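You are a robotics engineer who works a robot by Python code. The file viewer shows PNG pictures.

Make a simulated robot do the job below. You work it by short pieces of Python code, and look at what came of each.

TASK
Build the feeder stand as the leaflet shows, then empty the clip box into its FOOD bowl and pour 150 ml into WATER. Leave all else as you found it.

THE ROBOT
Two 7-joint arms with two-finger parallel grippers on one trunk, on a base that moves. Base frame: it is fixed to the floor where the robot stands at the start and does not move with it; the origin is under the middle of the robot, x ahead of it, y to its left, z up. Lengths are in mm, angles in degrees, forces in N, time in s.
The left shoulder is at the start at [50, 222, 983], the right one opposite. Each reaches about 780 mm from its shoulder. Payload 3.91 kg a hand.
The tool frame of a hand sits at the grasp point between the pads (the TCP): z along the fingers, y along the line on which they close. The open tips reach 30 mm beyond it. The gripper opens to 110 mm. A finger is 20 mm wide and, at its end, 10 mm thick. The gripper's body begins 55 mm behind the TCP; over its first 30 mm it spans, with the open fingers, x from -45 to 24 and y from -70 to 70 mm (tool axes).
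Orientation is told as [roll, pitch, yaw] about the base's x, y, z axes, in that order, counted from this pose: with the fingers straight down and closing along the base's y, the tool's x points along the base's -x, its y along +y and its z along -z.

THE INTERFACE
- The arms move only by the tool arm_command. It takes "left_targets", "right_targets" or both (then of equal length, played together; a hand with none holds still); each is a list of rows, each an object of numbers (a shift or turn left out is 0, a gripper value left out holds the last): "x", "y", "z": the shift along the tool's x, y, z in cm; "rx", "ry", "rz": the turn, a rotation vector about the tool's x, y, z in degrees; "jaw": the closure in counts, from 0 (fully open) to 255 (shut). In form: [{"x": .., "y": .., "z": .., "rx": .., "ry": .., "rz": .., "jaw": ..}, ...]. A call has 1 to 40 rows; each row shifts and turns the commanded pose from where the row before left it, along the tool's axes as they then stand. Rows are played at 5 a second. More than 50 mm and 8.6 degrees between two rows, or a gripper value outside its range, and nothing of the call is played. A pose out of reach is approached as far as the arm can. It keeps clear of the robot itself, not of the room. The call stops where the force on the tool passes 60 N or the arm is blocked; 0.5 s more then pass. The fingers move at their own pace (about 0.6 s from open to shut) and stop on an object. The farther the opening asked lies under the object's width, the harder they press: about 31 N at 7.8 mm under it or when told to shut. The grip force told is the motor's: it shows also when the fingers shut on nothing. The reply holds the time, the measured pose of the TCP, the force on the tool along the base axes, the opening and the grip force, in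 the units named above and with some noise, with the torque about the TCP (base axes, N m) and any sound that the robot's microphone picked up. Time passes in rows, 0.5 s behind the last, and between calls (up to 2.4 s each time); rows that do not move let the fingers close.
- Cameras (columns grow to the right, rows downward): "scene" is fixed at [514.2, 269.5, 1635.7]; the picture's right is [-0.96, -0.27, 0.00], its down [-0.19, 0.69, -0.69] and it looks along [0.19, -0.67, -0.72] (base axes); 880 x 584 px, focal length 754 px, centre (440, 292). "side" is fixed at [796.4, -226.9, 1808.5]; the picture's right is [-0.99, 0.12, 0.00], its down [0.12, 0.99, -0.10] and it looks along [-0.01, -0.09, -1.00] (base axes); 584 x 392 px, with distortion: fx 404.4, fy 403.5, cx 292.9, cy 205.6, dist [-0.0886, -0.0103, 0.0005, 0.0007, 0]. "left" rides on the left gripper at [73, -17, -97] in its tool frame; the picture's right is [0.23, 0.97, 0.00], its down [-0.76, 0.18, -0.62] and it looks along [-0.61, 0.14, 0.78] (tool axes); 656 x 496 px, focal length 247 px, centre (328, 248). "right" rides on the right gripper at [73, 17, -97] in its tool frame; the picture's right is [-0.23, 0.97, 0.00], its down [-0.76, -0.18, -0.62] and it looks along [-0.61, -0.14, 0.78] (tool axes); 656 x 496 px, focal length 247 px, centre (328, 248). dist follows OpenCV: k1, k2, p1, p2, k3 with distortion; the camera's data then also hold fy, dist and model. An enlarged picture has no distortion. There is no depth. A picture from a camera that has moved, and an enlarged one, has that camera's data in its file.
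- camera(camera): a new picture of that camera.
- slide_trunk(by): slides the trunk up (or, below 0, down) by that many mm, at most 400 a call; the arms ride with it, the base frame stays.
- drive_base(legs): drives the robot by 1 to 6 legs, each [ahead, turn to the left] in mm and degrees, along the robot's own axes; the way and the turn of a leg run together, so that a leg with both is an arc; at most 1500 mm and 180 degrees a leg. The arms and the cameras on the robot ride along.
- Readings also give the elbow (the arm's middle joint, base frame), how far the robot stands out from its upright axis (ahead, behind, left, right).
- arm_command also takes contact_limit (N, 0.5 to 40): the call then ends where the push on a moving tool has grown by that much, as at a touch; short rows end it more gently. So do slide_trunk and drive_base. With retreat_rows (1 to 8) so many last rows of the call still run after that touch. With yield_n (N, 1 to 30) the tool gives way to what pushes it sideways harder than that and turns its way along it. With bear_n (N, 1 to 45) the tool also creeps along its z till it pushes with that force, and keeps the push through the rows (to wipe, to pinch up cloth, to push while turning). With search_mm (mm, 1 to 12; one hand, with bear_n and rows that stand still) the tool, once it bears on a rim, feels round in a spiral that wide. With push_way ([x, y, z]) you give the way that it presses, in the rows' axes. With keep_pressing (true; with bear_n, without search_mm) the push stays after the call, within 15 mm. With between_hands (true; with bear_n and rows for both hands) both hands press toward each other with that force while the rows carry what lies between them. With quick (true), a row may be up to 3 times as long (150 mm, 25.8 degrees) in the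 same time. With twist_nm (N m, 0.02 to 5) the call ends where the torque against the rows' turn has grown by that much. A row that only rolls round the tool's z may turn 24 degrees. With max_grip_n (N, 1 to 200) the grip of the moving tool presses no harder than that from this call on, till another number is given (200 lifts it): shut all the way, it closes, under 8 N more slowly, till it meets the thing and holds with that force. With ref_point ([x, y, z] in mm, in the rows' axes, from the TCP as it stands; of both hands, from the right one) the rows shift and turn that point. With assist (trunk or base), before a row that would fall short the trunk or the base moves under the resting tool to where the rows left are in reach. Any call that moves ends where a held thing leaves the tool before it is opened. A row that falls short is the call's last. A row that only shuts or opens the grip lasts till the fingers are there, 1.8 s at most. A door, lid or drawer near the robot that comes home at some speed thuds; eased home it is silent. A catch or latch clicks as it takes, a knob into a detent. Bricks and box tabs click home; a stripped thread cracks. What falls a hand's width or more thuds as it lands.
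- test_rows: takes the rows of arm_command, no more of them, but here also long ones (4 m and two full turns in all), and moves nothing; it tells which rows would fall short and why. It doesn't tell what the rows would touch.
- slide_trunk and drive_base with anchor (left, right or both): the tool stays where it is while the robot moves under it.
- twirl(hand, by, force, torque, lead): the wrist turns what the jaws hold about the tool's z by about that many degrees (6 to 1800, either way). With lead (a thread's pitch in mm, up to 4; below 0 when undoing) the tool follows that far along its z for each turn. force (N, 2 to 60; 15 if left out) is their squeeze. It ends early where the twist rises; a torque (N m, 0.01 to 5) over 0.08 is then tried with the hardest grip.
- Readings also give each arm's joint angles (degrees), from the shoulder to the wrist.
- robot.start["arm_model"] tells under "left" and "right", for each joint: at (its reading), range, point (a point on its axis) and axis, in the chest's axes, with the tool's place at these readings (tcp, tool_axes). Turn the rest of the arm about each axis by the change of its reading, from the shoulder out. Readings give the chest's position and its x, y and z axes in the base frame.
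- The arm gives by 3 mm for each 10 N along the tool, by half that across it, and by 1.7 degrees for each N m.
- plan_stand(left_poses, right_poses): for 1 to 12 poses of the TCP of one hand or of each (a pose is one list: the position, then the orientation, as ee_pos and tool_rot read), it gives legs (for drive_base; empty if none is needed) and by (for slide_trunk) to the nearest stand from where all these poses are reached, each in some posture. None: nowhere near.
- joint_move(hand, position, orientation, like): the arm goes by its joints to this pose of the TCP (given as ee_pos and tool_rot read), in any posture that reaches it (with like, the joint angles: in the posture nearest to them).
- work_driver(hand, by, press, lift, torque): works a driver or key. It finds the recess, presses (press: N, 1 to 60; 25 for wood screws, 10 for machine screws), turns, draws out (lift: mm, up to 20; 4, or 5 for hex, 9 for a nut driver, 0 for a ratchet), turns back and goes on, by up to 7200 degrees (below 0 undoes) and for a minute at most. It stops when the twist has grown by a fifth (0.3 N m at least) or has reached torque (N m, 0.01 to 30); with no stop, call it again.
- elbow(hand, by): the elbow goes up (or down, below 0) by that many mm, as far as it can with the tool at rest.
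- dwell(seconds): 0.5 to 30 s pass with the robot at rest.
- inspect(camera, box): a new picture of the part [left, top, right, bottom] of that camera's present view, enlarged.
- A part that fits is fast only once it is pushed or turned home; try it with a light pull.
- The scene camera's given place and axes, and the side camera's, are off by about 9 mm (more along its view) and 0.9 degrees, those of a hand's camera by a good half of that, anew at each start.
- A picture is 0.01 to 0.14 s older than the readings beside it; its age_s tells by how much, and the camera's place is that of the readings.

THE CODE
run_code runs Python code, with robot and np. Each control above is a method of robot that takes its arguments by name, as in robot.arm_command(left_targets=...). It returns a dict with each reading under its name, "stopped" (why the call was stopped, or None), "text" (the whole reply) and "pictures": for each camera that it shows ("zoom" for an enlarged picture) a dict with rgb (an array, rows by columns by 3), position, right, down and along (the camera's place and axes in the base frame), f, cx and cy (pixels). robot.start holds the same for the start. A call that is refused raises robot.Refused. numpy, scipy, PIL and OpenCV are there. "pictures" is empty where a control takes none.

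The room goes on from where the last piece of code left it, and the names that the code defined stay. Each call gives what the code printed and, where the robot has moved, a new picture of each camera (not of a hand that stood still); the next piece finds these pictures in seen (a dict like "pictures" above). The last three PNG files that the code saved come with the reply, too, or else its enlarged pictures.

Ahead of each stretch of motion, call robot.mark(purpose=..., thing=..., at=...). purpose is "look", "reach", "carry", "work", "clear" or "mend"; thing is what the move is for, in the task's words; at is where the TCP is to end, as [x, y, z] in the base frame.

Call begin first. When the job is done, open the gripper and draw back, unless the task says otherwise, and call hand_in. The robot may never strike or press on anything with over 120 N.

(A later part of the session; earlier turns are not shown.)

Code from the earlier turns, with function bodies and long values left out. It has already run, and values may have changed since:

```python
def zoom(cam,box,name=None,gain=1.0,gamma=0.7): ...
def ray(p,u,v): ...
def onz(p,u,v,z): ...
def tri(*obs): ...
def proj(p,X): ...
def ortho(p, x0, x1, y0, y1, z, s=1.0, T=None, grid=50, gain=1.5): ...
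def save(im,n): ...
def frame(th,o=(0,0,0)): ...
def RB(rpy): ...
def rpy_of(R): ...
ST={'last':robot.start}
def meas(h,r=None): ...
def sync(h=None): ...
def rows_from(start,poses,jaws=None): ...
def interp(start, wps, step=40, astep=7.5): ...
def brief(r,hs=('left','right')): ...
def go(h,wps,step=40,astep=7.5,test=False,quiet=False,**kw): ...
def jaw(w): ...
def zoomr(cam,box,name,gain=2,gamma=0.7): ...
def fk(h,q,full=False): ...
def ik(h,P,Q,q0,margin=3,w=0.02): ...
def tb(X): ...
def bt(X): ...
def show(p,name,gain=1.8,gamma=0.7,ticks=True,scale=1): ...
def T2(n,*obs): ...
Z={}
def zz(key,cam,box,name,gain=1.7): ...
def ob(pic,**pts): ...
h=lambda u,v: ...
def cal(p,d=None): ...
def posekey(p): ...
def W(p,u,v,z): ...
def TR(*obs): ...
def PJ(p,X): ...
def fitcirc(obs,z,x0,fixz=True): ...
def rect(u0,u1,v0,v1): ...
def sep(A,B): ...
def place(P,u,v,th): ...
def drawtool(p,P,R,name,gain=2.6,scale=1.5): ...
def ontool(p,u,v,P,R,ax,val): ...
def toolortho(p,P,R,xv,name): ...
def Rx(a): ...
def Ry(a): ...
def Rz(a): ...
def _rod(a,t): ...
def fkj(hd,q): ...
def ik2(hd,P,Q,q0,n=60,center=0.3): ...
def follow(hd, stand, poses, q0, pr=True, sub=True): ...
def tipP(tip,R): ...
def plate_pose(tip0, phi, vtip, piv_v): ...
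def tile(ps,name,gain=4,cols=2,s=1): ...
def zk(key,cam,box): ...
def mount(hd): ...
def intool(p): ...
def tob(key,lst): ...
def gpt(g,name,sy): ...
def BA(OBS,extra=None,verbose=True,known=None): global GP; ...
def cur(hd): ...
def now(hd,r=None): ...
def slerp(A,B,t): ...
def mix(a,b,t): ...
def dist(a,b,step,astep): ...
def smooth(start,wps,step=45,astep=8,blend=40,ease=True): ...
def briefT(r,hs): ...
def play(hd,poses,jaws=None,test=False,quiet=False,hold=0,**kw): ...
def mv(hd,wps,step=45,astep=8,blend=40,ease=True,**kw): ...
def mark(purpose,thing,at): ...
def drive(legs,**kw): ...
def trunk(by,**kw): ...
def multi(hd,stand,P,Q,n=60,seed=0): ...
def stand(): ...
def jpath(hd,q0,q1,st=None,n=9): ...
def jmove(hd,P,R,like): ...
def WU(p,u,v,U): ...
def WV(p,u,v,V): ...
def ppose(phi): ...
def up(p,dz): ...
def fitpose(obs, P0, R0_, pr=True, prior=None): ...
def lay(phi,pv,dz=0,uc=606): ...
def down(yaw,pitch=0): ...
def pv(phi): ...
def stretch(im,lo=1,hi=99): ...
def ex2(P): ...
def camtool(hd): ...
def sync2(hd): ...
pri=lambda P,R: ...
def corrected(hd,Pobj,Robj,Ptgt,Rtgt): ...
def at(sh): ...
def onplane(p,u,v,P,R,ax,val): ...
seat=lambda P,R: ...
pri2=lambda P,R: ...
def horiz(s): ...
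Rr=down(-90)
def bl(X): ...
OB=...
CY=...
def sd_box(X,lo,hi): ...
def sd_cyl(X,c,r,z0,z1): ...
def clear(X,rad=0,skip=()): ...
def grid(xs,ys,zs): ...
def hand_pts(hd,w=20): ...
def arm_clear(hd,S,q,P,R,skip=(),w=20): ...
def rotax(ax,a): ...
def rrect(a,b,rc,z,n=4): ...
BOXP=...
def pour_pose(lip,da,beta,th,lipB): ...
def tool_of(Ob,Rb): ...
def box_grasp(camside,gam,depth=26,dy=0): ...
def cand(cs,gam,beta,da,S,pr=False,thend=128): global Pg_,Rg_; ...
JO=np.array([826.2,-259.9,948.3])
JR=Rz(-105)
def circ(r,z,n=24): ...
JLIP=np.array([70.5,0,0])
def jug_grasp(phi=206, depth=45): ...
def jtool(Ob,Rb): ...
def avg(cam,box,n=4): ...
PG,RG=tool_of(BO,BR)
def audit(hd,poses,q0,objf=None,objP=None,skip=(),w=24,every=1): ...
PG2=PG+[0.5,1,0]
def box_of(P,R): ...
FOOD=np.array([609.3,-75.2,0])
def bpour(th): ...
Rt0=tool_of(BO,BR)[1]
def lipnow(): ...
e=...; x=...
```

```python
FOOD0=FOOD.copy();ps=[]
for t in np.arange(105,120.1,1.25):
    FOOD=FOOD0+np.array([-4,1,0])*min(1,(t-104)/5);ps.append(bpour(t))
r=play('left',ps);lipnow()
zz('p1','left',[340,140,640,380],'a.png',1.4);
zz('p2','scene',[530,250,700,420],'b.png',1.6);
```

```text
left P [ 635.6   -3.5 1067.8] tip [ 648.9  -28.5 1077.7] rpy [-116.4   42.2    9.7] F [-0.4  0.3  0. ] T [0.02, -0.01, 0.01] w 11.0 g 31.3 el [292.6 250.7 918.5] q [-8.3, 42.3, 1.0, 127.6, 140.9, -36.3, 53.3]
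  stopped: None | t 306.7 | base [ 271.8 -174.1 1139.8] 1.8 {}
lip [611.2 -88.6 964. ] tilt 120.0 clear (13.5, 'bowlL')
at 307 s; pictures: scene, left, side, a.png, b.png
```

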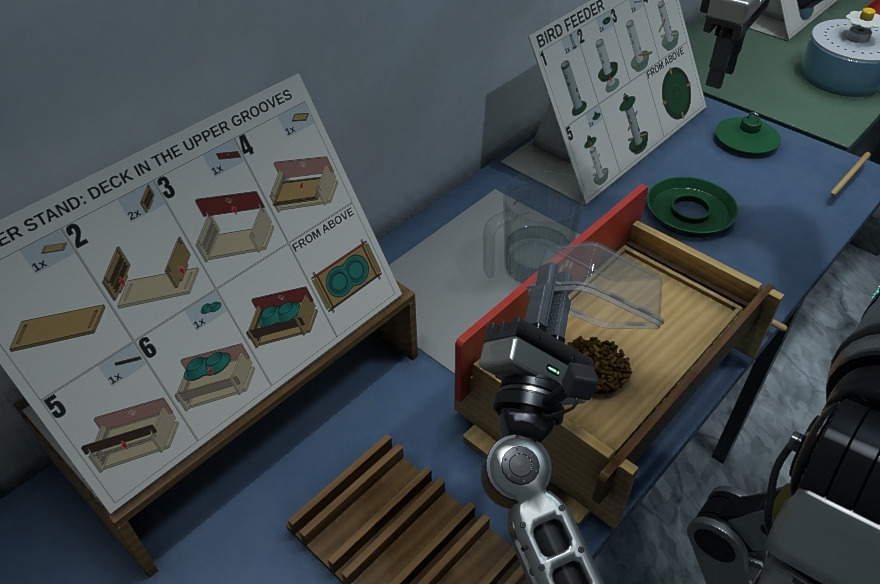

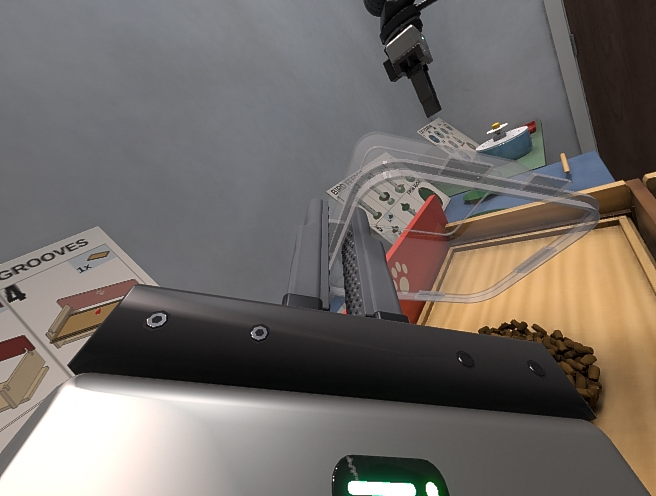

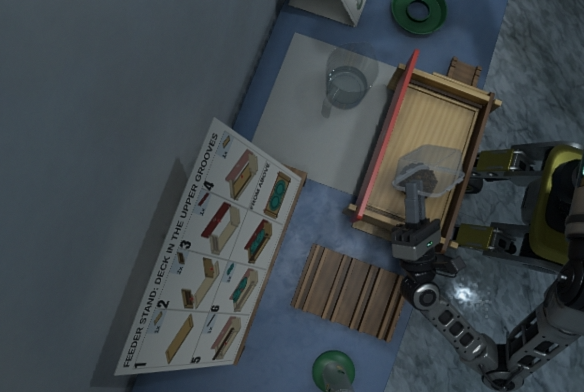

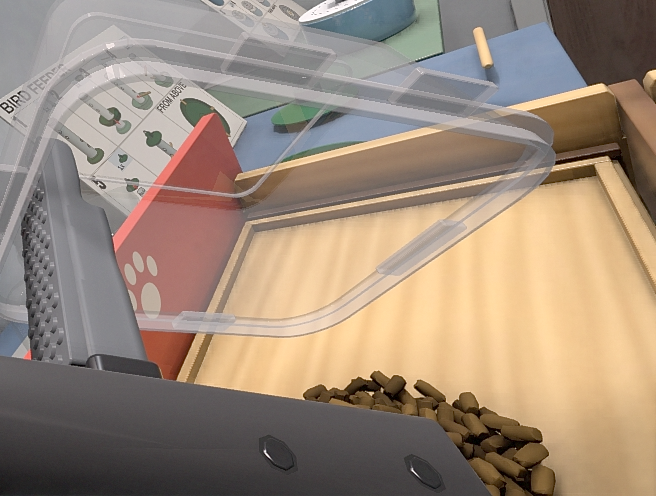

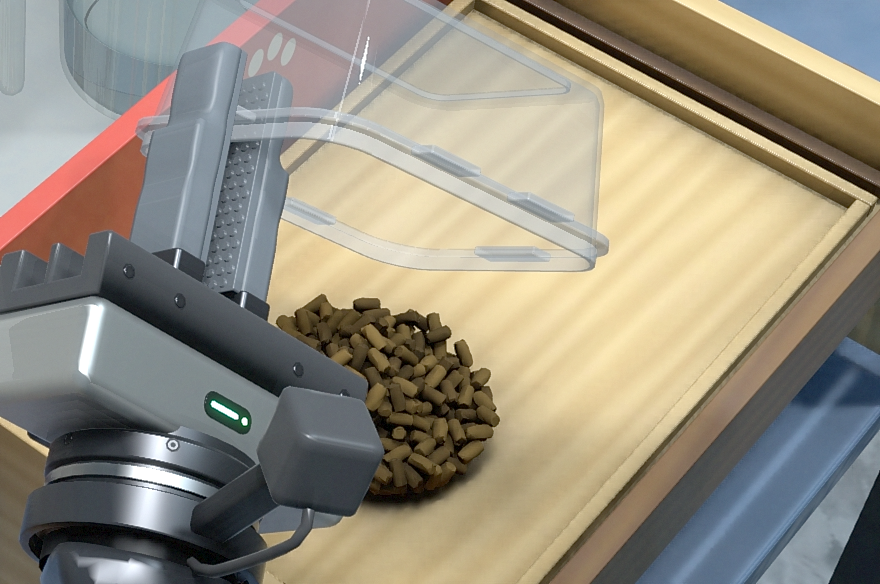

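```python
def bback(t):
    P_,R_=bpour(t);return P_+[0,0,min(22,(120-t)*1.2)*np.interp(t,[0,22,50,120],[0.3,0.3,1,1])],R_
ps1=[bback(t) for t in [117,112,107,102,97,92,86,80,73,66,59,52,45,38,31,25,22]]
qL=np.array(ST['last']['left_joint angles'])
o=audit('left',ps1,qL,box_of,BOXP,w=11)
print([np.round(x_[0]).astype(int).tolist() for x_ in o[::2]])
play('left',ps1,test=True)
```

```text
0 [ 639.   -8. 1074.] e0 m15 el [302. 259. 928.] arm (42.3, 'sideL') obj (16.6, 'bowlL')
1 [ 643.  -16. 1084.] e0 m12 el [318. 283. 953.] arm (58.2, 'sideL') obj (21.8, 'bowlL')
2 [ 647.  -25. 1094.] e0 m11 el [337. 305. 988.] arm (72.6, 'bowlL') obj (26.7, 'bowlL')
3 [ 652.  -35. 1103.] e0 m10 el [ 357.  323. 1029.] arm (83.7, 'bowlL') obj (31.6, 'bowlL')
4 [ 656.  -44. 1105.] e0 m10 el [ 375.  330. 1058.] arm (89.8, 'bowlL') obj (31.2, 'bowlL')
5 [ 661.  -54. 1107.] e0 m10 el [ 394.  329. 1069.] arm (95.4, 'back') obj (30.4, 'bowlL')
6 [ 666.  -65. 1108.] e0 m11 el [ 419.  321. 1071.] arm (98.6, 'back') obj (30.4, 'bowlL')
7 [ 672.  -77. 1108.] e0 m13 el [ 446.  309. 1072.] arm (95.3, 'back') obj (30.8, 'bowlL')
8 [ 678.  -90. 1110.] e0 m15 el [ 479.  291. 1079.] arm (94.3, 'back') obj (31.2, 'bowlR')
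9 [ 685. -105. 1115.] e0 m19 el [ 511.  269. 1092.] arm (95.5, 'back') obj (33.0, 'bowlR')
10 [ 691. -119. 1116.] e0 m24 el [ 537.  246. 1107.] arm (94.4, 'back') obj (33.6, 'bowlR')
11 [ 696. -130. 1116.] e0 m26 el [ 557.  223. 1125.] arm (93.6, 'back') obj (33.3, 'back')
12 [ 701. -141. 1112.] e0 m26 el [ 572.  201. 1144.] arm (89.2, 'back') obj (31.1, 'back')
13 [ 706. -150. 1109.] e0 m26 el [ 582.  179. 1165.] arm (85.8, 'back') obj (30.7, 'back')
14 [ 709. -158. 1105.] e0 m26 el [ 589.  156. 1187.] arm (82.8, 'back') obj (31.5, 'back')
15 [ 712. -164. 1102.] e0 m24 el [ 592.  136. 1208.] arm (80.5, 'back') obj (33.2, 'back')
16 [ 713. -167. 1100.] e0 m24 el [ 591.  126. 1223.] arm (79.2, 'back') obj (34.3, 'back')
[[-7, 45, 2, 129, 137, -35, 60], [4, 59, -7, 133, 128, -25, 78], [31, 71, -30, 134, 115, -20, 101], [52, 67, -44, 133, 94, -32, 127], [66, 55, -49, 129, 86, -52, 139], [79, 43, -55, 120, 86, -70, 145], [89, 32, -63, 110, 89, -82, 146], [99, 23, -73, 98, 94, -89, 145], [106, 17, -83, 90, 101, -91, 143]]
test 17 every row is in reach
at 307 s; pictures: scene, side
```

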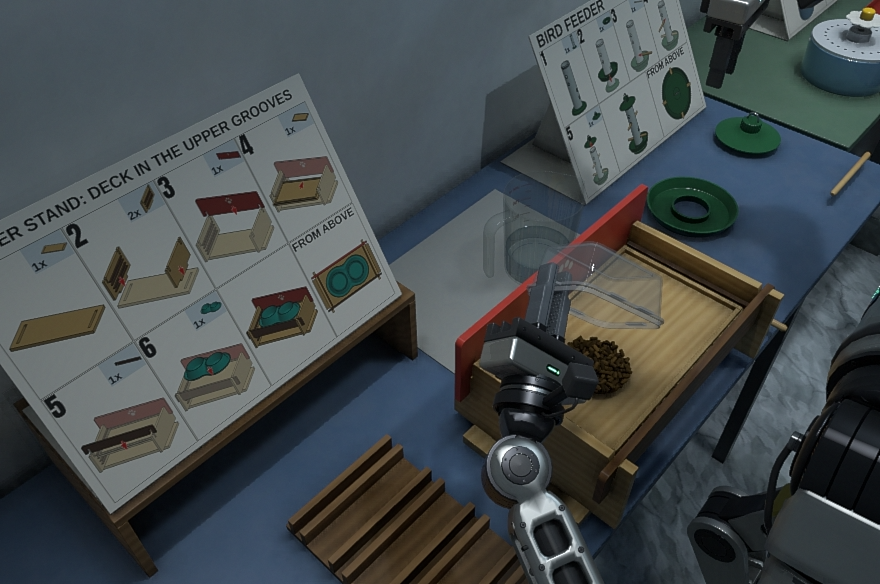

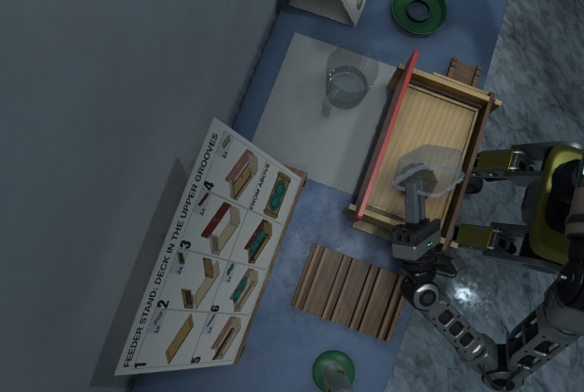

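```python
Rback=RG.copy()
tail,_=smooth(ps1[-3],[(bpour(12)[0]+[0,0,6],bpour(12)[1],None,25),((755,-160,1084),Rz(80)@Rt0,None,60),((820,-110,1080),Rz(3)@Rback,None,25),((823,-110,1035),Rback)],40,8,ease=False)
tail=tail[:-1]+[mix(tail[-2],tail[-1],0.65),tail[-1]]
allp=ps1[:-2]+tail
o=follow('left',stand(),allp,qL,pr=False)
print(len(allp),min(arm_clear('left',stand(),x_[0],*p_) for x_,p_ in zip(o,allp)),min(clear(BOXP@box_of(*p_)[1].T+box_of(*p_)[0]) for p_ in allp),np.round(o[-1][3]),min(x_[2] for x_ in o))
if play('left',allp,test=True):
    mark('carry','clip box',PG2)
    r=play('left',allp)
    zz('p2','scene',[520,280,700,440],'b.png',1.6);
    zz('p3','side',[370,140,470,230],'a.png',1.6);
```

```text
38 (42.3, 'sideL') (16.6, 'bowlL') [ 596.  126. 1205.] 9.727537749996912
test 38 every row is in reach
left P [ 822.  -110.1 1034.1] tip [ 826.1 -114.7 1004.7] rpy [  6.9  -9.7 -84. ] F [-1.5 -0.5 -0.5] T [0.04, 0.04, -0.02] w 10.9 g 31.0 el [ 596.6  123.8 1167.4] q [94.3, 16.2, -81.1, 68.0, 89.6, -89.0, -33.1]
  stopped: None | t 314.9 | base [ 271.8 -174.1 1140.6] 1.8 {}
at 315 s; pictures: scene, left, side, b.png, a.png
```

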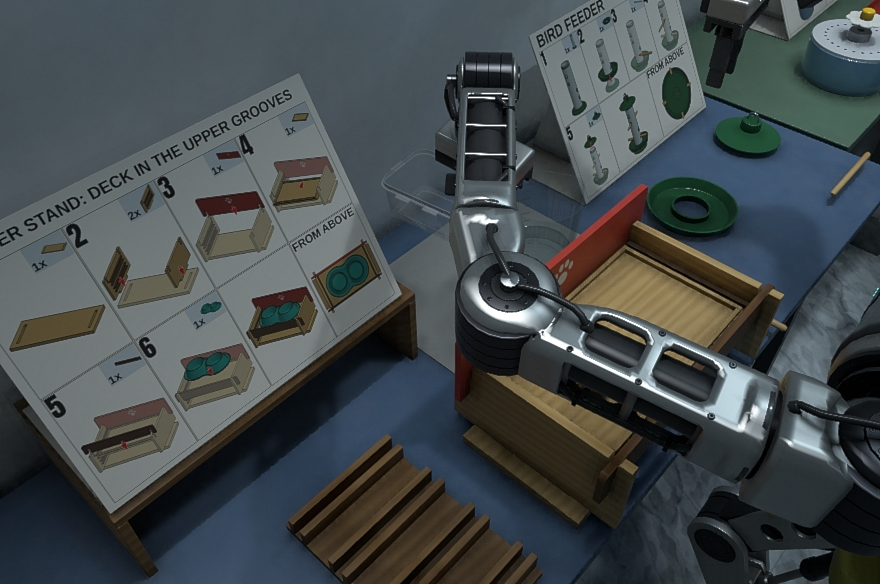

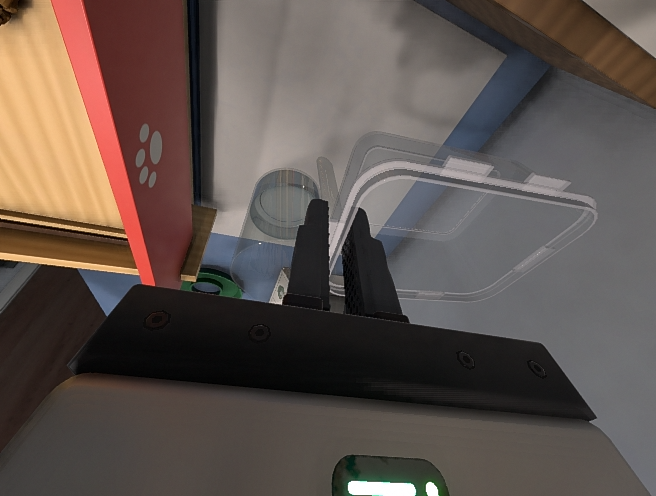

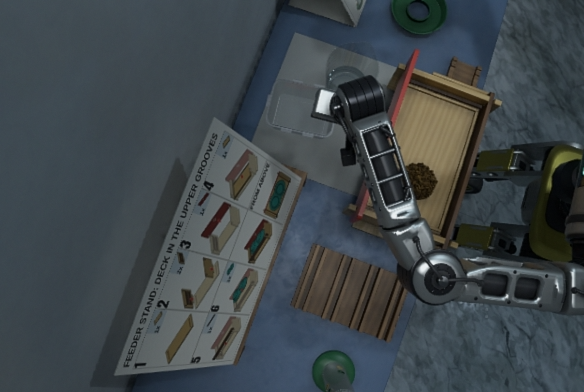

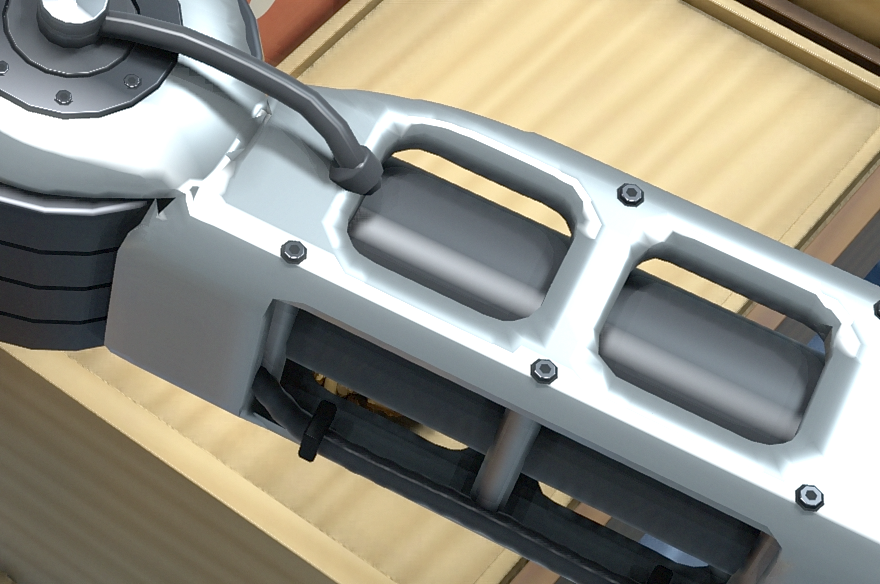

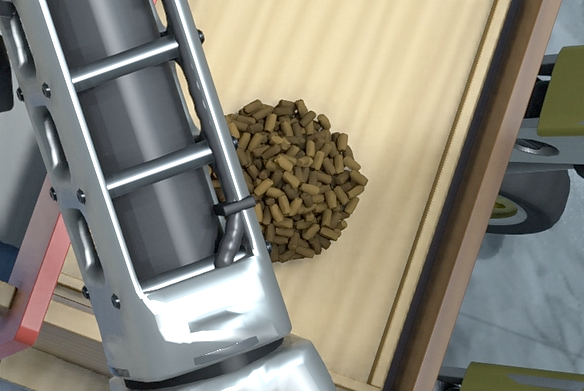

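```python
qL=np.array(ST['last']['left_joint angles'])
PD=PG2+[0,3,0]
ps,_=smooth(cur('left'),[(PD+[-2,1,70],RG,None,20),(PD+[0,0,10],RG)],35)
o=audit('left',ps+[(PD,RG)],qL,box_of,BOXP,w=11,skip=('table',))
```

```text
0 [ 824. -110. 1017.] e0 m28 el [ 602.  127. 1161.] arm (80.6, 'handle') obj (34.4, 'handle')
1 [ 827. -110.  985.] e0 m32 el [ 602.  128. 1148.] arm (55.4, 'handle') obj (12.4, 'handle')
2 [ 829. -110.  953.] e0 m35 el [ 603.  128. 1132.] arm (41.2, 'handle') obj (9.2, 'handle')
3 [ 831. -110.  921.] e0 m39 el [ 602.  125. 1117.] arm (40.7, 'handle') obj (2.3, 'handle')
4 [ 832. -110.  889.] e0 m39 el [ 602.  121. 1101.] arm (32.4, 'riser') obj (2.0, 'handle')
5 [ 832. -110.  875.] e0 m39 el [ 601.  119. 1094.] arm (25.7, 'handle') obj (1.9, 'handle')
6 [ 832. -110.  865.] e0 m38 el [ 601.  118. 1089.] arm (20.7, 'handle') obj (1.9, 'handle')
at 315 s; pictures: none, as the robot has not moved
```

```python
PD=PG2+[0,8,0]
r=mv('left',[(PD+[-3,2,110],RG,None,20),(PD+[0,0,9],RG)],step=35)
r=mv('left',[(PD+[0,0,-5],RG)],step=4,contact_limit=2.5,ease=False)
zz('p1','left',[230,40,620,330],'a.png',1.6);
```

```text
left P [ 831.5 -103.7  874.7] tip [ 835.6 -108.4  845.3] rpy [  6.8  -9.8 -83.9] F [-0.8  0.2  0.4] T [-0.04, 0.0, -0.01] w 10.9 g 31.7 el [ 594.5  117.7 1081.4] q [78.0, 15.8, -85.3, 64.7, 79.4, -74.5, -36.5]
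  stopped: None | t 317.2 | base [ 271.8 -174.1 1140.6] 1.8 {}
left P [ 832.2 -104.2  866.8] tip [ 836.3 -108.9  837.4] rpy [  6.8  -9.8 -83.9] F [ 0.3 -0.2  1.5] T [-0.03, 0.02, -0.02] w 10.9 g 31.0 el [ 594.7  119.2 1077.5] q [77.2, 15.4, -85.3, 63.8, 78.9, -73.8, -36.9]
  stopped: stopped in row 4 (left hand): the force on the tool changed by as much as was asked; the commanded pose now lies on the row's line, as far along as the tool got | t 318.5 | base [ 271.8 -174.1 1140.5] 1.8 {}
at 319 s; pictures: scene, left, side, a.png
```

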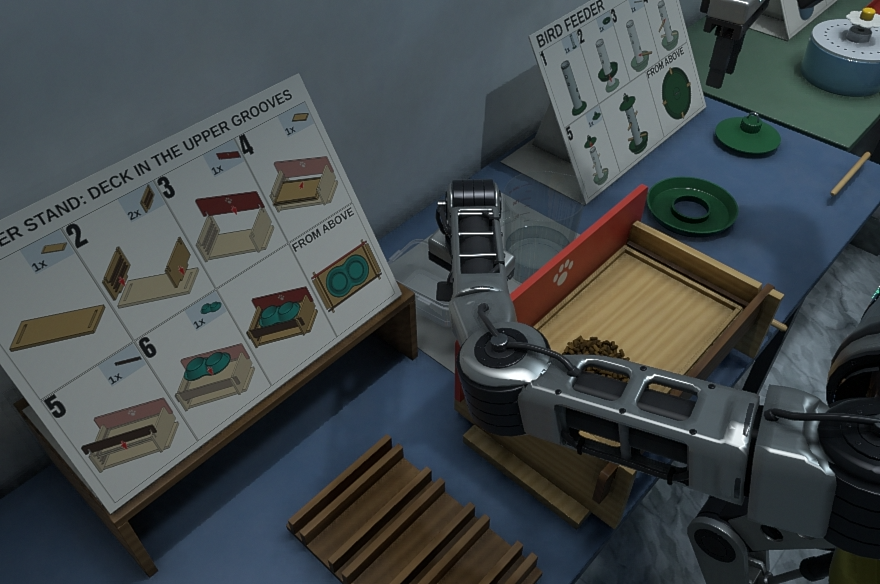

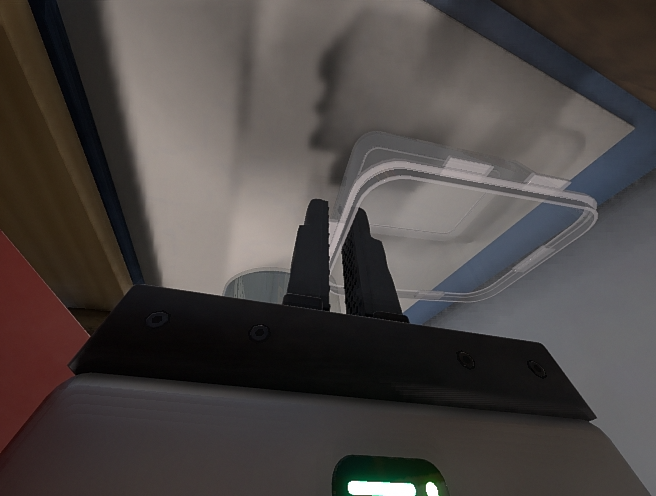

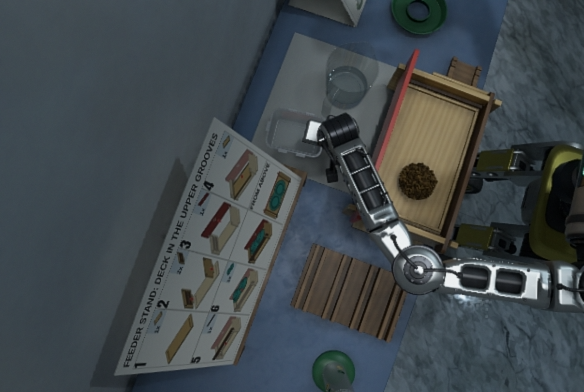

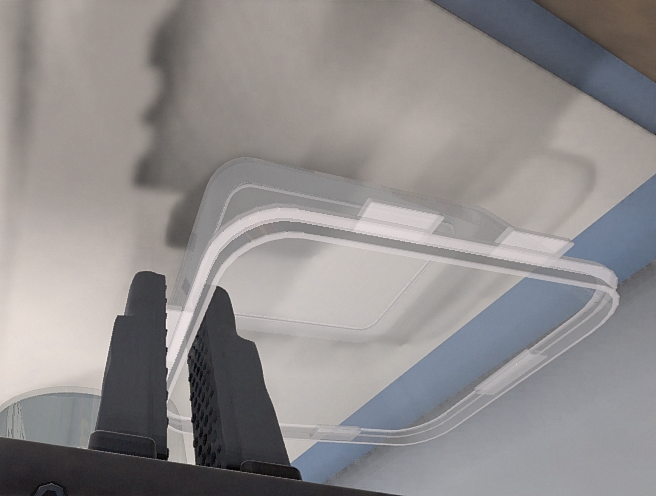

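```python
Pn,Rn=cur('left')
wps=[(Pn-Rn[:,2]*200+[-8,0,0],Rn,jaw(34),60),((610,150,1060),Rz(-3)@Rr,jaw(50),80),((490,260,1000),Rz(-10)@Rr,jaw(60))]
ps,js=smooth((Pn,Rn),wps,45)
o=follow('left',stand(),ps,np.array(ST['last']['left_joint angles']),pr=False)
print([arm_clear('left',stand(),x_[0],*p_,w=40) for x_,p_ in zip(o,ps)],[round(x_[2]) for x_ in o],np.round(o[-1][3]))
if play('left',ps,js,test=True):
    mark('clear','clip box',(490,260,1000))
    r=play('left',[(Pn,Rn)]*2+ps,[jaw(30),jaw(32)]+js)
    zz('p2','scene',[520,280,700,440],'b.png',1.6);
    zz('p3','side',[340,60,510,250],'a.png',1.6);
    zz('g1','scene',[465,165,605,305],'c.png',2.0)
```

```text
[(36.3, 'riser'), (40.7, 'back'), (44.5, 'back'), (60.6, 'back'), (55.6, 'back'), (45.3, 'back'), (40.4, 'back'), (47.3, 'back'), (45.0, 'back'), (56.1, 'back'), (87.6, 'back'), (124.7, 'back'), (142.8, 'tube'), (123.4, 'tube'), (112.3, 'tube'), (110.8, 'tube')] [39, 35, 31, 28, 25, 23, 23, 22, 21, 18, 16, 13, 11, 9, 10, 13] [ 218.  331. 1127.]
test 16 every row is in reach
left P [ 490.4  257.5 1000.6] tip [490.5 257.4 970.6] rpy [   0.2   -0.2 -100.1] F [-0.   0.1  0.3] T [0.02, 0.01, 0.01] w 59.3 g 0.1 el [ 216.8  331.1 1144.1] q [87.6, 111.0, -76.4, 130.9, 98.3, -97.7, -81.4]
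  stopped: None | t 323.4 | base [ 271.8 -174.1 1138.8] 1.8 {}
at 323 s; pictures: scene, left, side, b.png, a.png, c.png
```

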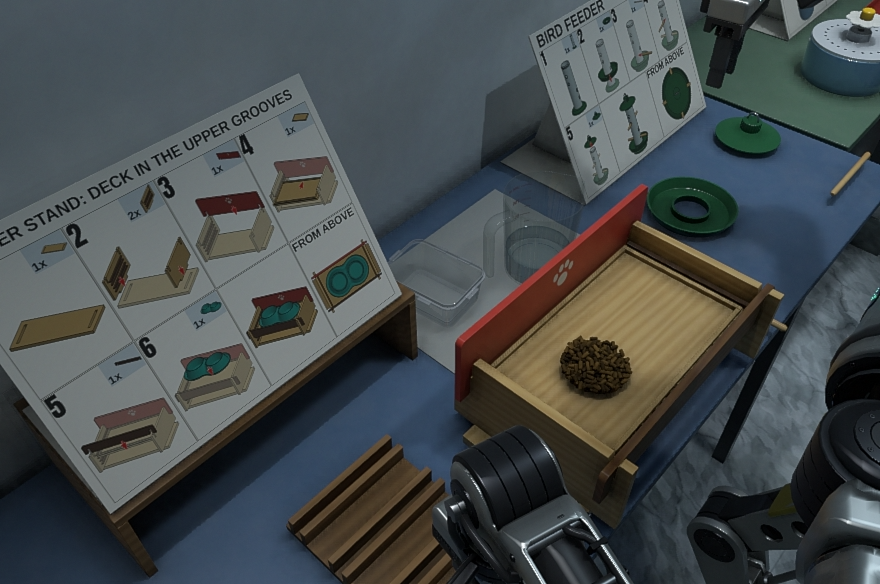

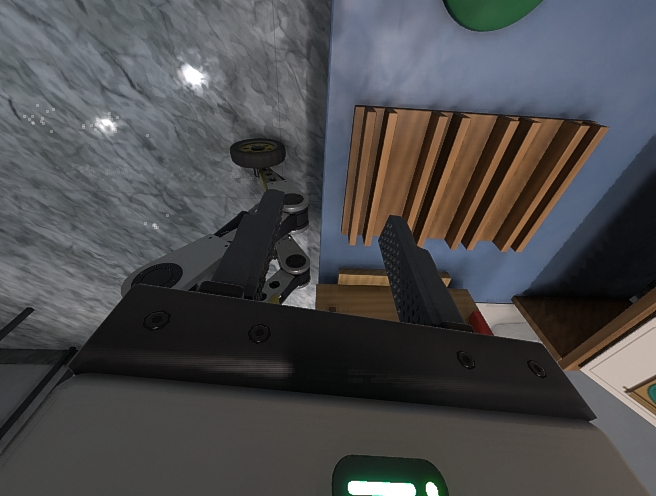

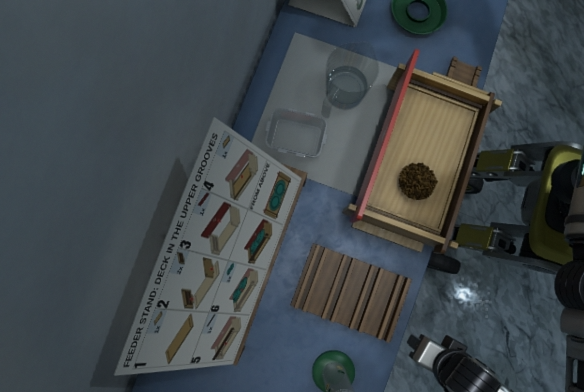

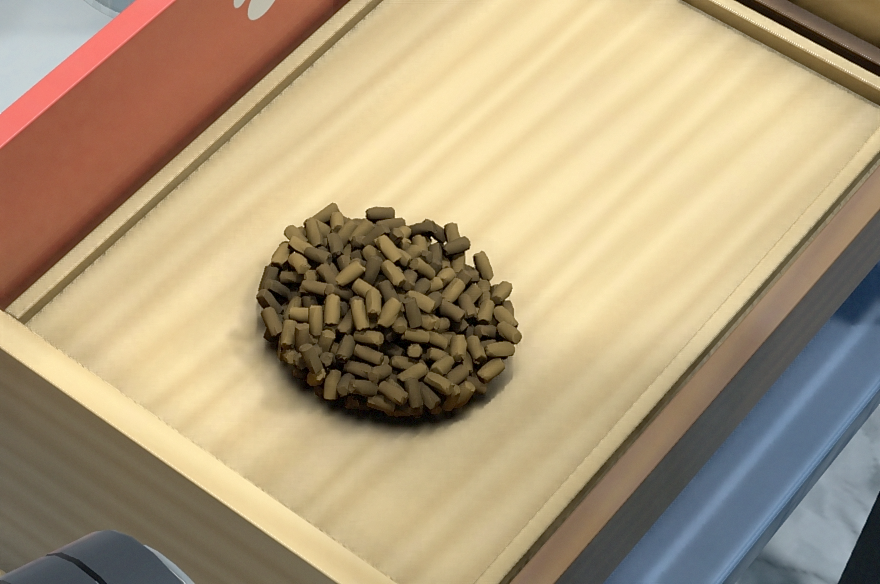

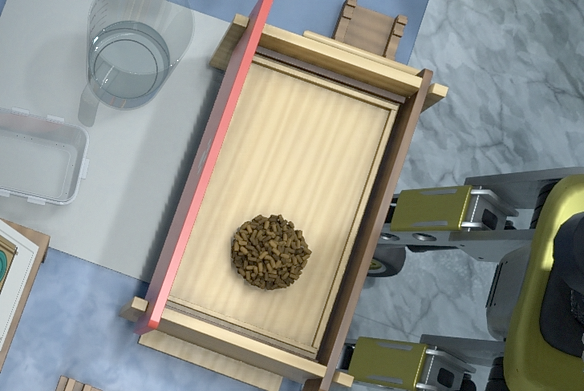

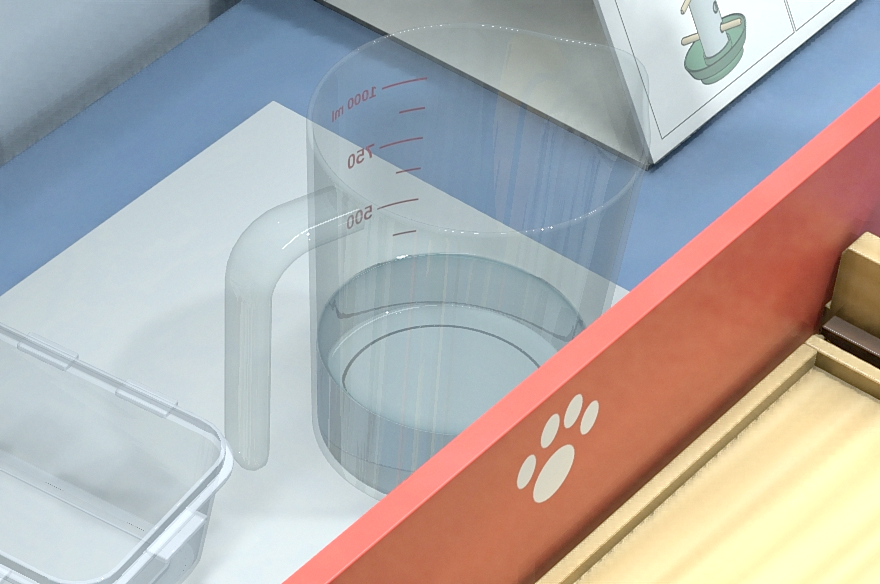

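```python
zz('p4','side',[392,158,444,206],'a.png',1.6);
for z in (915,922,930):
    print(z,fitcirc([(Z['p3'],[(231,250),(244,224),(272,215),(298,226),(311,250),(298,280),(270,290),(243,280)])],z,[609,-75,44]),
      fitcirc([(Z['p2'],[(258,295),(288,228),(333,205),(430,221),(487,254),(520,335),(500,375),(268,330)])],z,[609,-75,44]))
print('bottom',fitcirc([(Z['p2'],[(280,365),(310,395),(360,412),(420,416),(465,402)])],905,[609,-75,40]))
# jug model: inner cone + spout
def jug_grid(k=0.070,rtop=57.5,H=143.2,h=1.5,spL=45.):
    xs=np.arange(-60,73,h);ys=np.arange(-60,60,h)+h/2;zs_=-(np.arange(0,H,h)+h/2)
    X,Y,Zz=np.meshgrid(xs,ys,zs_,indexing='ij');r=np.hypot(X,Y);an=np.degrees(np.arctan2(Y,X))
    rr_=rtop+k*Zz+11.7*np.exp(-(an/18.5)**2)*np.clip(1+Zz/spL,0,1)**1.5
    m=(r<rr_)&(Zz>-H);return np.c_[X[m],Y[m],Zz[m]],h**3/1000
JG,dv_=jug_grid()
print('marks',[round((JG[:,2]<z-948.3).sum()*dv_) for z in (846.4,854.6,870.1,884.4,898.6,911.9,924.6)])
def vol_at(th,lipx=69.2):
    t=np.radians(th);hgt=-JG[:,0]*np.sin(t)+JG[:,2]*np.cos(t);return (hgt<-lipx*np.sin(t)).sum()*dv_
print([(t,round(vol_at(t))) for t in range(52,78,2)])
```

```text
915 (array([601.9, -74.3,  43.7]), np.float64(1.709064267928433)) (array([603.5, -75.1,  43.5]), np.float64(2.0559207867056486))
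922 (array([603.6, -72.4,  43.4]), np.float64(1.6955464738024162)) (array([601. , -69.8,  43.1]), np.float64(2.035960929221396))
930 (array([605.5, -70.3,  43. ]), np.float64(1.6800975324669025)) (array([598.1, -63.6,  42.6]), np.float64(2.013152693500764))
bottom (array([605.4, -76.7,  42.1]), np.float64(0.9203716439033514))
marks [305, 378, 503, 620, 754, 880, 997]
[(52, 442), (54, 393), (56, 346), (58, 301), (60, 258), (62, 218), (64, 180), (66, 145), (68, 113), (70, 84), (72, 59), (74, 38), (76, 20)]
at 323 s; pictures: a.png
```

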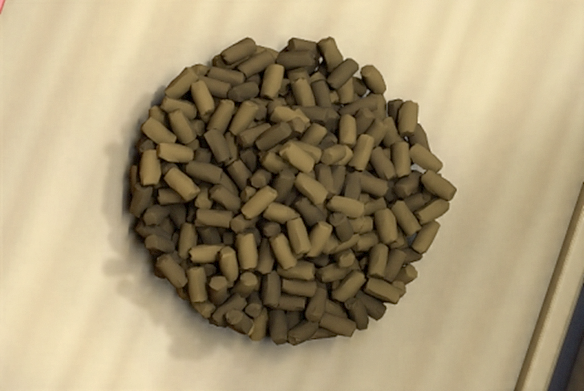

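```python
CY['bowlL']=((604,-74),55,901,950);CY['bowlR']=((607,-198),55,901,950)
CY['skirtL']=((604,-74),70,901,926);CY['skirtR']=((607,-198),70,901,926)
OB['box']=((826,-160,801),(976,-45,861))
JSK=('jug','spout','handle','handle2')
JUGP=np.vstack([circ(60-0.073*h,-h,36) for h in np.linspace(0,147,16)]+[np.array([[71,0,0],[65,0,-15],[-96,0,-45],[-96,0,-122],[-80,0,-15]])])
WATER=np.array([607.,-198,0]);qR=np.array(ST['last']['right_joint angles'])
Pj_,Rj_=jug_grasp()
for da in (-75,-60,-50,-40,-30):
    dv=np.array([np.cos(np.radians(da)),np.sin(np.radians(da)),0]);zs2=[];poses=[jtool(JO+[0,0,100],JR),jtool(JO,JR),jtool(JO+[0,0,205],JR)]
    for th in (20,40,50,56,60,66,70):
        z=1200
        while clear(JUGP@pour_pose(WATER-dv*14+[0,0,z],da,0,th,JLIP)[1].T+pour_pose(WATER-dv*14+[0,0,z],da,0,th,JLIP)[0],skip=JSK)[0]>9: z-=2
        zs2.append(z);poses.append(jtool(*pour_pose(WATER-dv*14+[0,0,z],da,0,th,JLIP)))
    o=follow('right',stand(),poses,qR,pr=False)
    Ob,Rb=pour_pose(WATER-dv*14+[0,0,zs2[4]],da,0,60,JLIP)
    print(da,zs2,'e',round(max(x_[1] for x_ in o)),'m',[round(x_[2]) for x_ in o],np.round(o[-2][0]),np.round(o[-2][3]),'min u',(JUGP@Rb.T+Ob)[:,0].min().round())
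print(ST['last']['text'][-520:])
```

```text
-75 [1088, 1058, 1036, 1022, 1014, 998, 988] e 0 m [28, 28, 15, 32, 28, 22, 20, 18, 16, 16] [ 95.  44. -83. 128. 124. -37.  35.] [ 563. -578. 1161.] min u 513.0
-60 [1088, 1056, 1034, 1020, 1008, 992, 982] e 0 m [28, 28, 15, 33, 27, 24, 23, 22, 22, 22] [ 84.  41. -74. 122. 133. -53.  19.] [ 571. -568. 1121.] min u 474.0
-50 [1086, 1050, 1018, 1006, 996, 982, 972] e 0 m [28, 28, 15, 29, 26, 24, 24, 24, 25, 26] [ 81.  39. -72. 119. 137. -62.   9.] [ 575. -559. 1105.] min u 453.0
-40 [1082, 1040, 1020, 1006, 996, 978, 968] e 0 m [28, 28, 15, 26, 25, 26, 25, 25, 24, 23] [ 78.  36. -70. 115. 140. -72.   2.] [ 581. -548. 1095.] min u 435.0
-30 [1068, 1040, 1014, 998, 986, 972, 962] e 0 m [28, 28, 15, 22, 25, 23, 22, 22, 21, 21] [ 78.  34. -71. 111. 143. -81.  -4.] [ 587. -537. 1092.] min u 422.0
0.0, 0.8]
right_wrist_torque: [-0.01, 0.03, -0.03]
right_grip_width: 35.6
right_gripper_force: 0.1
right_joint angles: [138.3, 54.9, -120.9, 96.0, 116.8, -98.3, 29.6]
right_elbow: [132.5, -763.4, 1267.2]
left joints allow a turn about the tool's z of: [90.0, -250.0]
trunk travel left (down, up): [-383.0, 99.0]
robot x, y, heading: [163.1, -278.5, -25.2]
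stands out: [470.0, 293.0, 567.0, 527.0]
chest position: [160.0, -276.5, 1138.8]
chest axes: [[0.9051, -0.4252, -0.0001], [0.4252, 0.9051, 0.0], [0.0001, 0.0, 1.0]]
at 323 s; pictures: none, as the robot has not moved
```

```python
Pj_,Rj_=jug_grasp(207,46)
PJG,RJG=jtool(JO,JR);print(PJG,np.round(RJG,2))
wps=[(PJG-RJG[:,2]*165+[-10,-10,0],RJG,jaw(30),60),(PJG-RJG[:,2]*66,RJG,jaw(30))]
ps,js=smooth(cur('right'),wps,40)
o=follow('right',stand(),ps+[(PJG,RJG)],qR,pr=False)
print([arm_clear('right',stand(),x_[0],*p_,w=30,skip=('jug',)) for x_,p_ in zip(o,ps+[(PJG,RJG)])],[round(x_[2]) for x_ in o])
if play('right',ps,js,test=True):
    mark('reach','measuring jug',PJG)
    r=play('right',ps,js)
    zz('r1','right',[150,20,520,300],'a.png',1.6)
    zz('r2','scene',[465,125,605,285],'b.png',2.0)
```

```text
[ 814.3 -203.7  932.3] [[-1.  -0.2  0. ]
 [-0.2  1.  -0.1]
 [ 0.  -0.1 -1. ]]
[(132.2, 'birdleaf'), (115.9, 'back'), (101.0, 'back'), (96.1, 'back'), (95.8, 'back'), (97.4, 'back'), (99.9, 'back'), (95.8, 'back'), (85.1, 'handle2'), (50.2, 'handle2'), (35.7, 'handle2'), (18.6, 'handle2')] [18, 20, 22, 24, 24, 25, 24, 24, 27, 28, 28, 29]
test 11 every row is in reach
right P [ 814.4 -200.2  999.5] tip [ 814.8 -202.4  969.6] rpy [-4.2  0.  11.8] F [ 1.1  0.2 -0.2] T [0.0, -0.01, 0.0] w 29.3 g 0.0 el [ 608.7 -387.4 1231. ] q [109.3, 4.1, -117.8, 58.5, 117.2, -81.8, 37.2]
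  stopped: None | t 326.1 | base [ 271.8 -174.1 1141.8] 1.8 {}
at 326 s; pictures: scene, right, side, a.png, b.png
```

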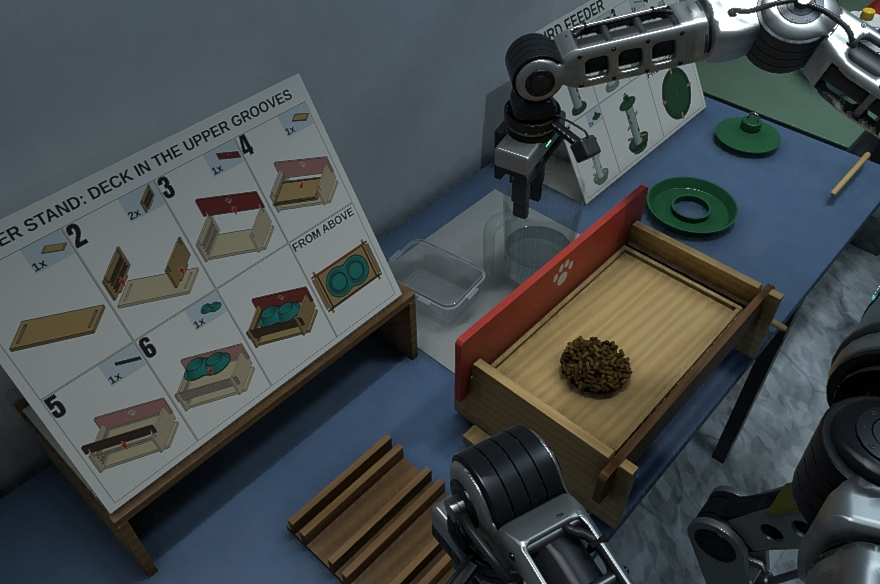

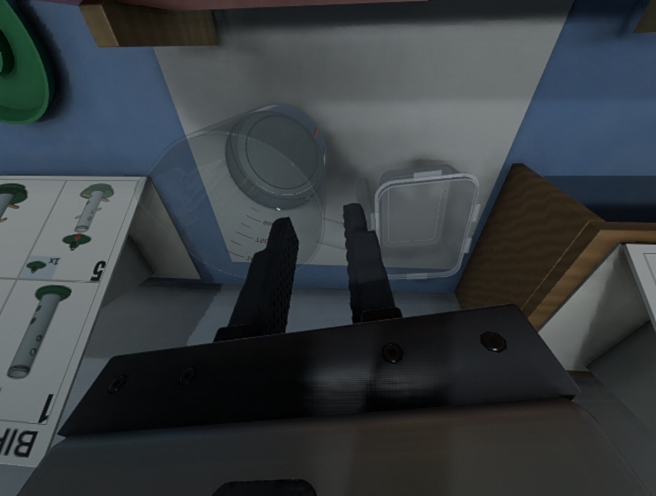

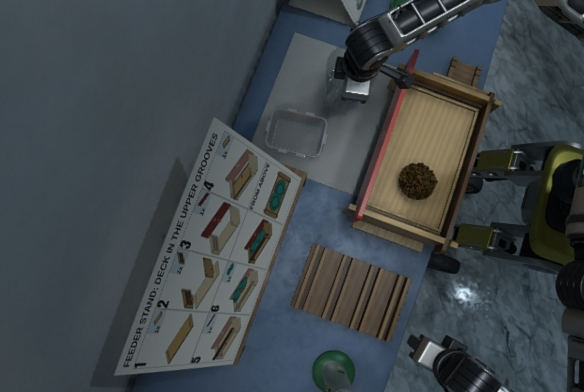

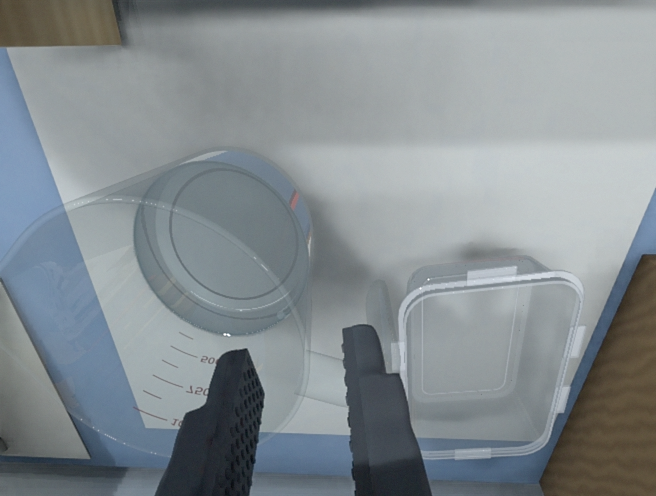

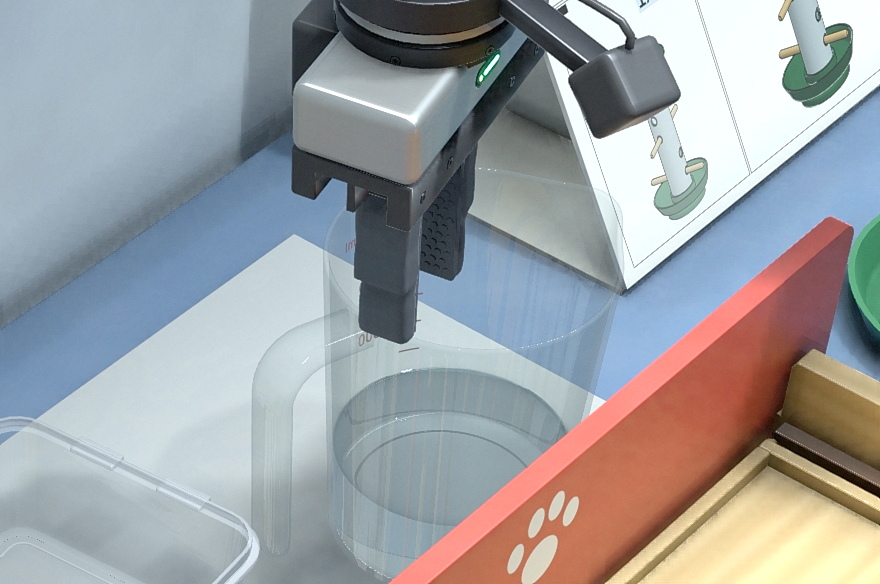

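```python
R1=Z['r1']
print(fitcirc([(R1,[(110,198),(170,207),(230,237),(280,283),(305,335),(303,395),(130,447),(80,420)])],948.3,[826,-260,59]))
for q_ in [(310,351),(342,359),(305,396),(345,405)]:
    X=W(R1,*q_,932);print(X,np.round(RJG.T@(X-PJG),1))
print(fitcirc([(R1,[(225,334),(175,314),(143,272),(135,225),(160,178),(210,161),(280,322)])],846.4,[826,-260,51]))
```

```text
(array([ 828.1, -263. ,   59.9]), np.float64(0.35617545116126337))
[ 834.2 -204.2  932. ] [-19.4  -4.5   0.7]
[ 838.  -190.4  932. ] [-26.    8.2  -0.3]
[ 859.  -207.3  932. ] [-43.  -12.8   1.3]
[ 863.8 -188.6  932. ] [-51.6   4.5   0. ]
(array([ 827.4, -262.6,   50.7]), np.float64(0.5546151686174738))
at 326 s; pictures: none, as the robot has not moved
```

```python
PJ2=PJG+[0.8,-1.8,0]
r=mv('right',[(PJ2,RJG,jaw(26))],step=22,quiet=True)
print(now('right')[0],r['right_force'],r['stopped'])
r=play('right',[(PJ2,RJG)]*4,[jaw(14),jaw(8),jaw(5),255],hold=2,max_grip_n=200)
print(r.get('right_mean force'))
zz('r1','right',[100,40,470,320],'a.png',1.6)
zz('r2','scene',[465,145,605,305],'b.png',2.0);
```

```text
[ 814.7 -205.7  934. ] [0.6, -0.7, 0.6] None
right P [ 814.6 -205.6  934.4] tip [ 815.  -207.7  904.5] rpy [-4.1  0.1 12. ] F [-0.  -0.6 -0.1] T [0.13, 0.1, -0.01] w 4.0 g 31.0 el [ 616.9 -392.3 1205. ] q [103.6, 4.7, -120.8, 60.2, 114.5, -75.0, 38.2]
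  stopped: None | t 329.4 | base [ 271.8 -174.1 1141.8] 1.8 {}
[0.11, -0.21, 0.08]
at 329 s; pictures: scene, right, side, a.png, b.png
```

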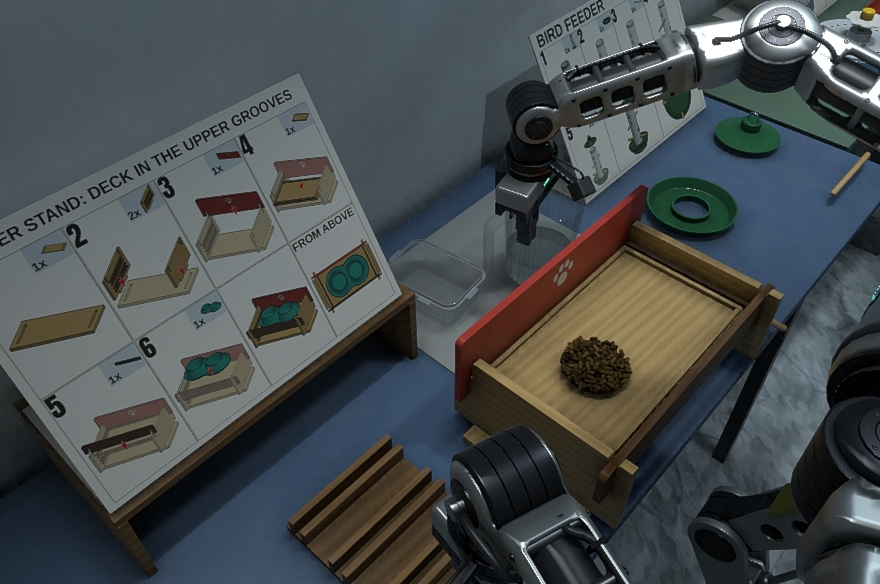

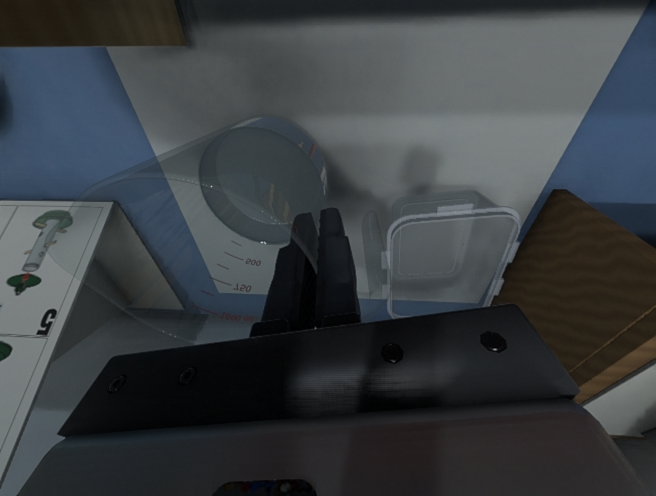

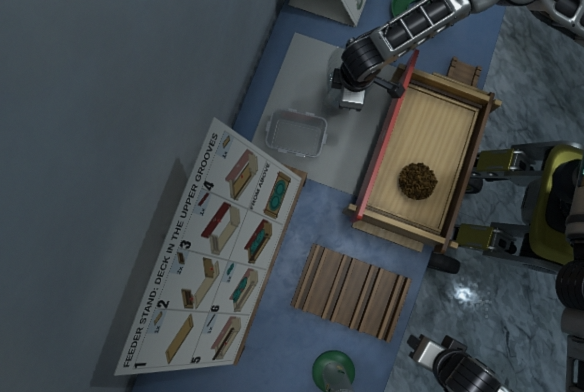

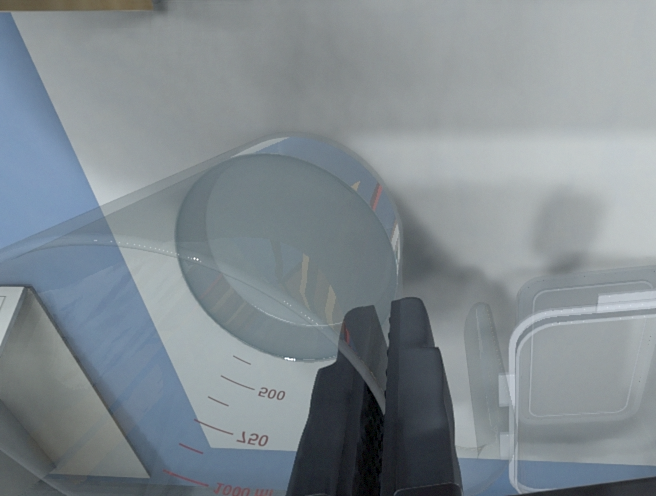

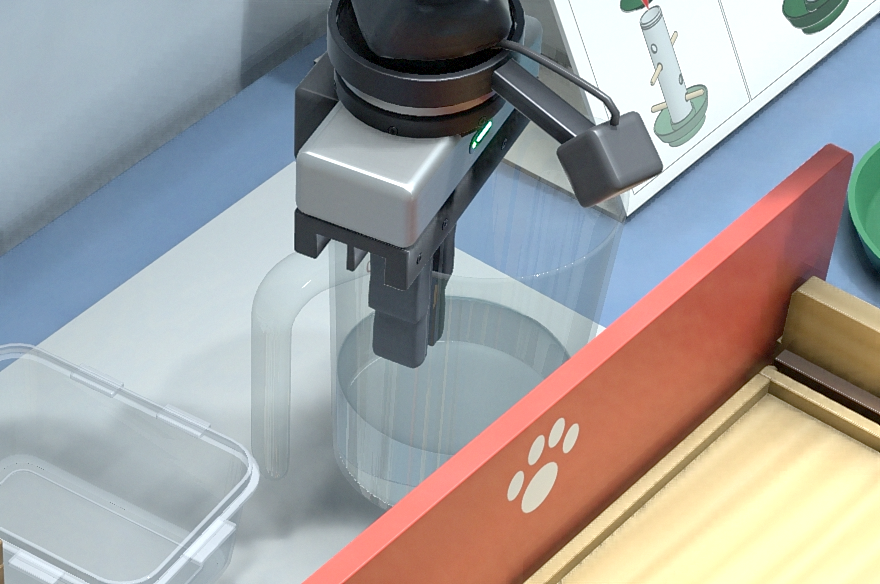

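```python
HJ0=now('right')
mark('carry','measuring jug',PJ2+[0,0,205])
r=mv('right',[(PJ2+[0,-2,60],RJG)],step=18)
r=robot.dwell(seconds=3);ST['last']=r;print(r['right_force'],r.get('right_mean force'),r['right_wrist_torque'],r['right_grip_width'])
zz('r1','right',[100,40,470,320],'a.png',1.6)
zz('r2','scene',[465,125,605,285],'b.png',2.0);
zz('r3','right',[30,140,290,345],'c.png',2.0);
```

```text
right P [ 814.5 -207.3  995.5] tip [ 815.2 -209.4  965.6] rpy [-4.2 -0.4 11.9] F [-0.3  0.2 -5. ] T [0.22, 0.06, 0.03] w 4.0 g 30.7 el [ 608.  -397.  1232.7] q [109.7, 5.7, -118.5, 60.9, 116.9, -80.4, 37.6]
  stopped: None | t 330.8 | base [ 271.8 -174.1 1141.4] 1.8 {}
[1.5, -0.3, -3.5] [-0.03, 0.01, -4.46] [0.26, -0.06, -0.02] 4.0
at 334 s; pictures: scene, right, side, a.png, b.png, c.png
```

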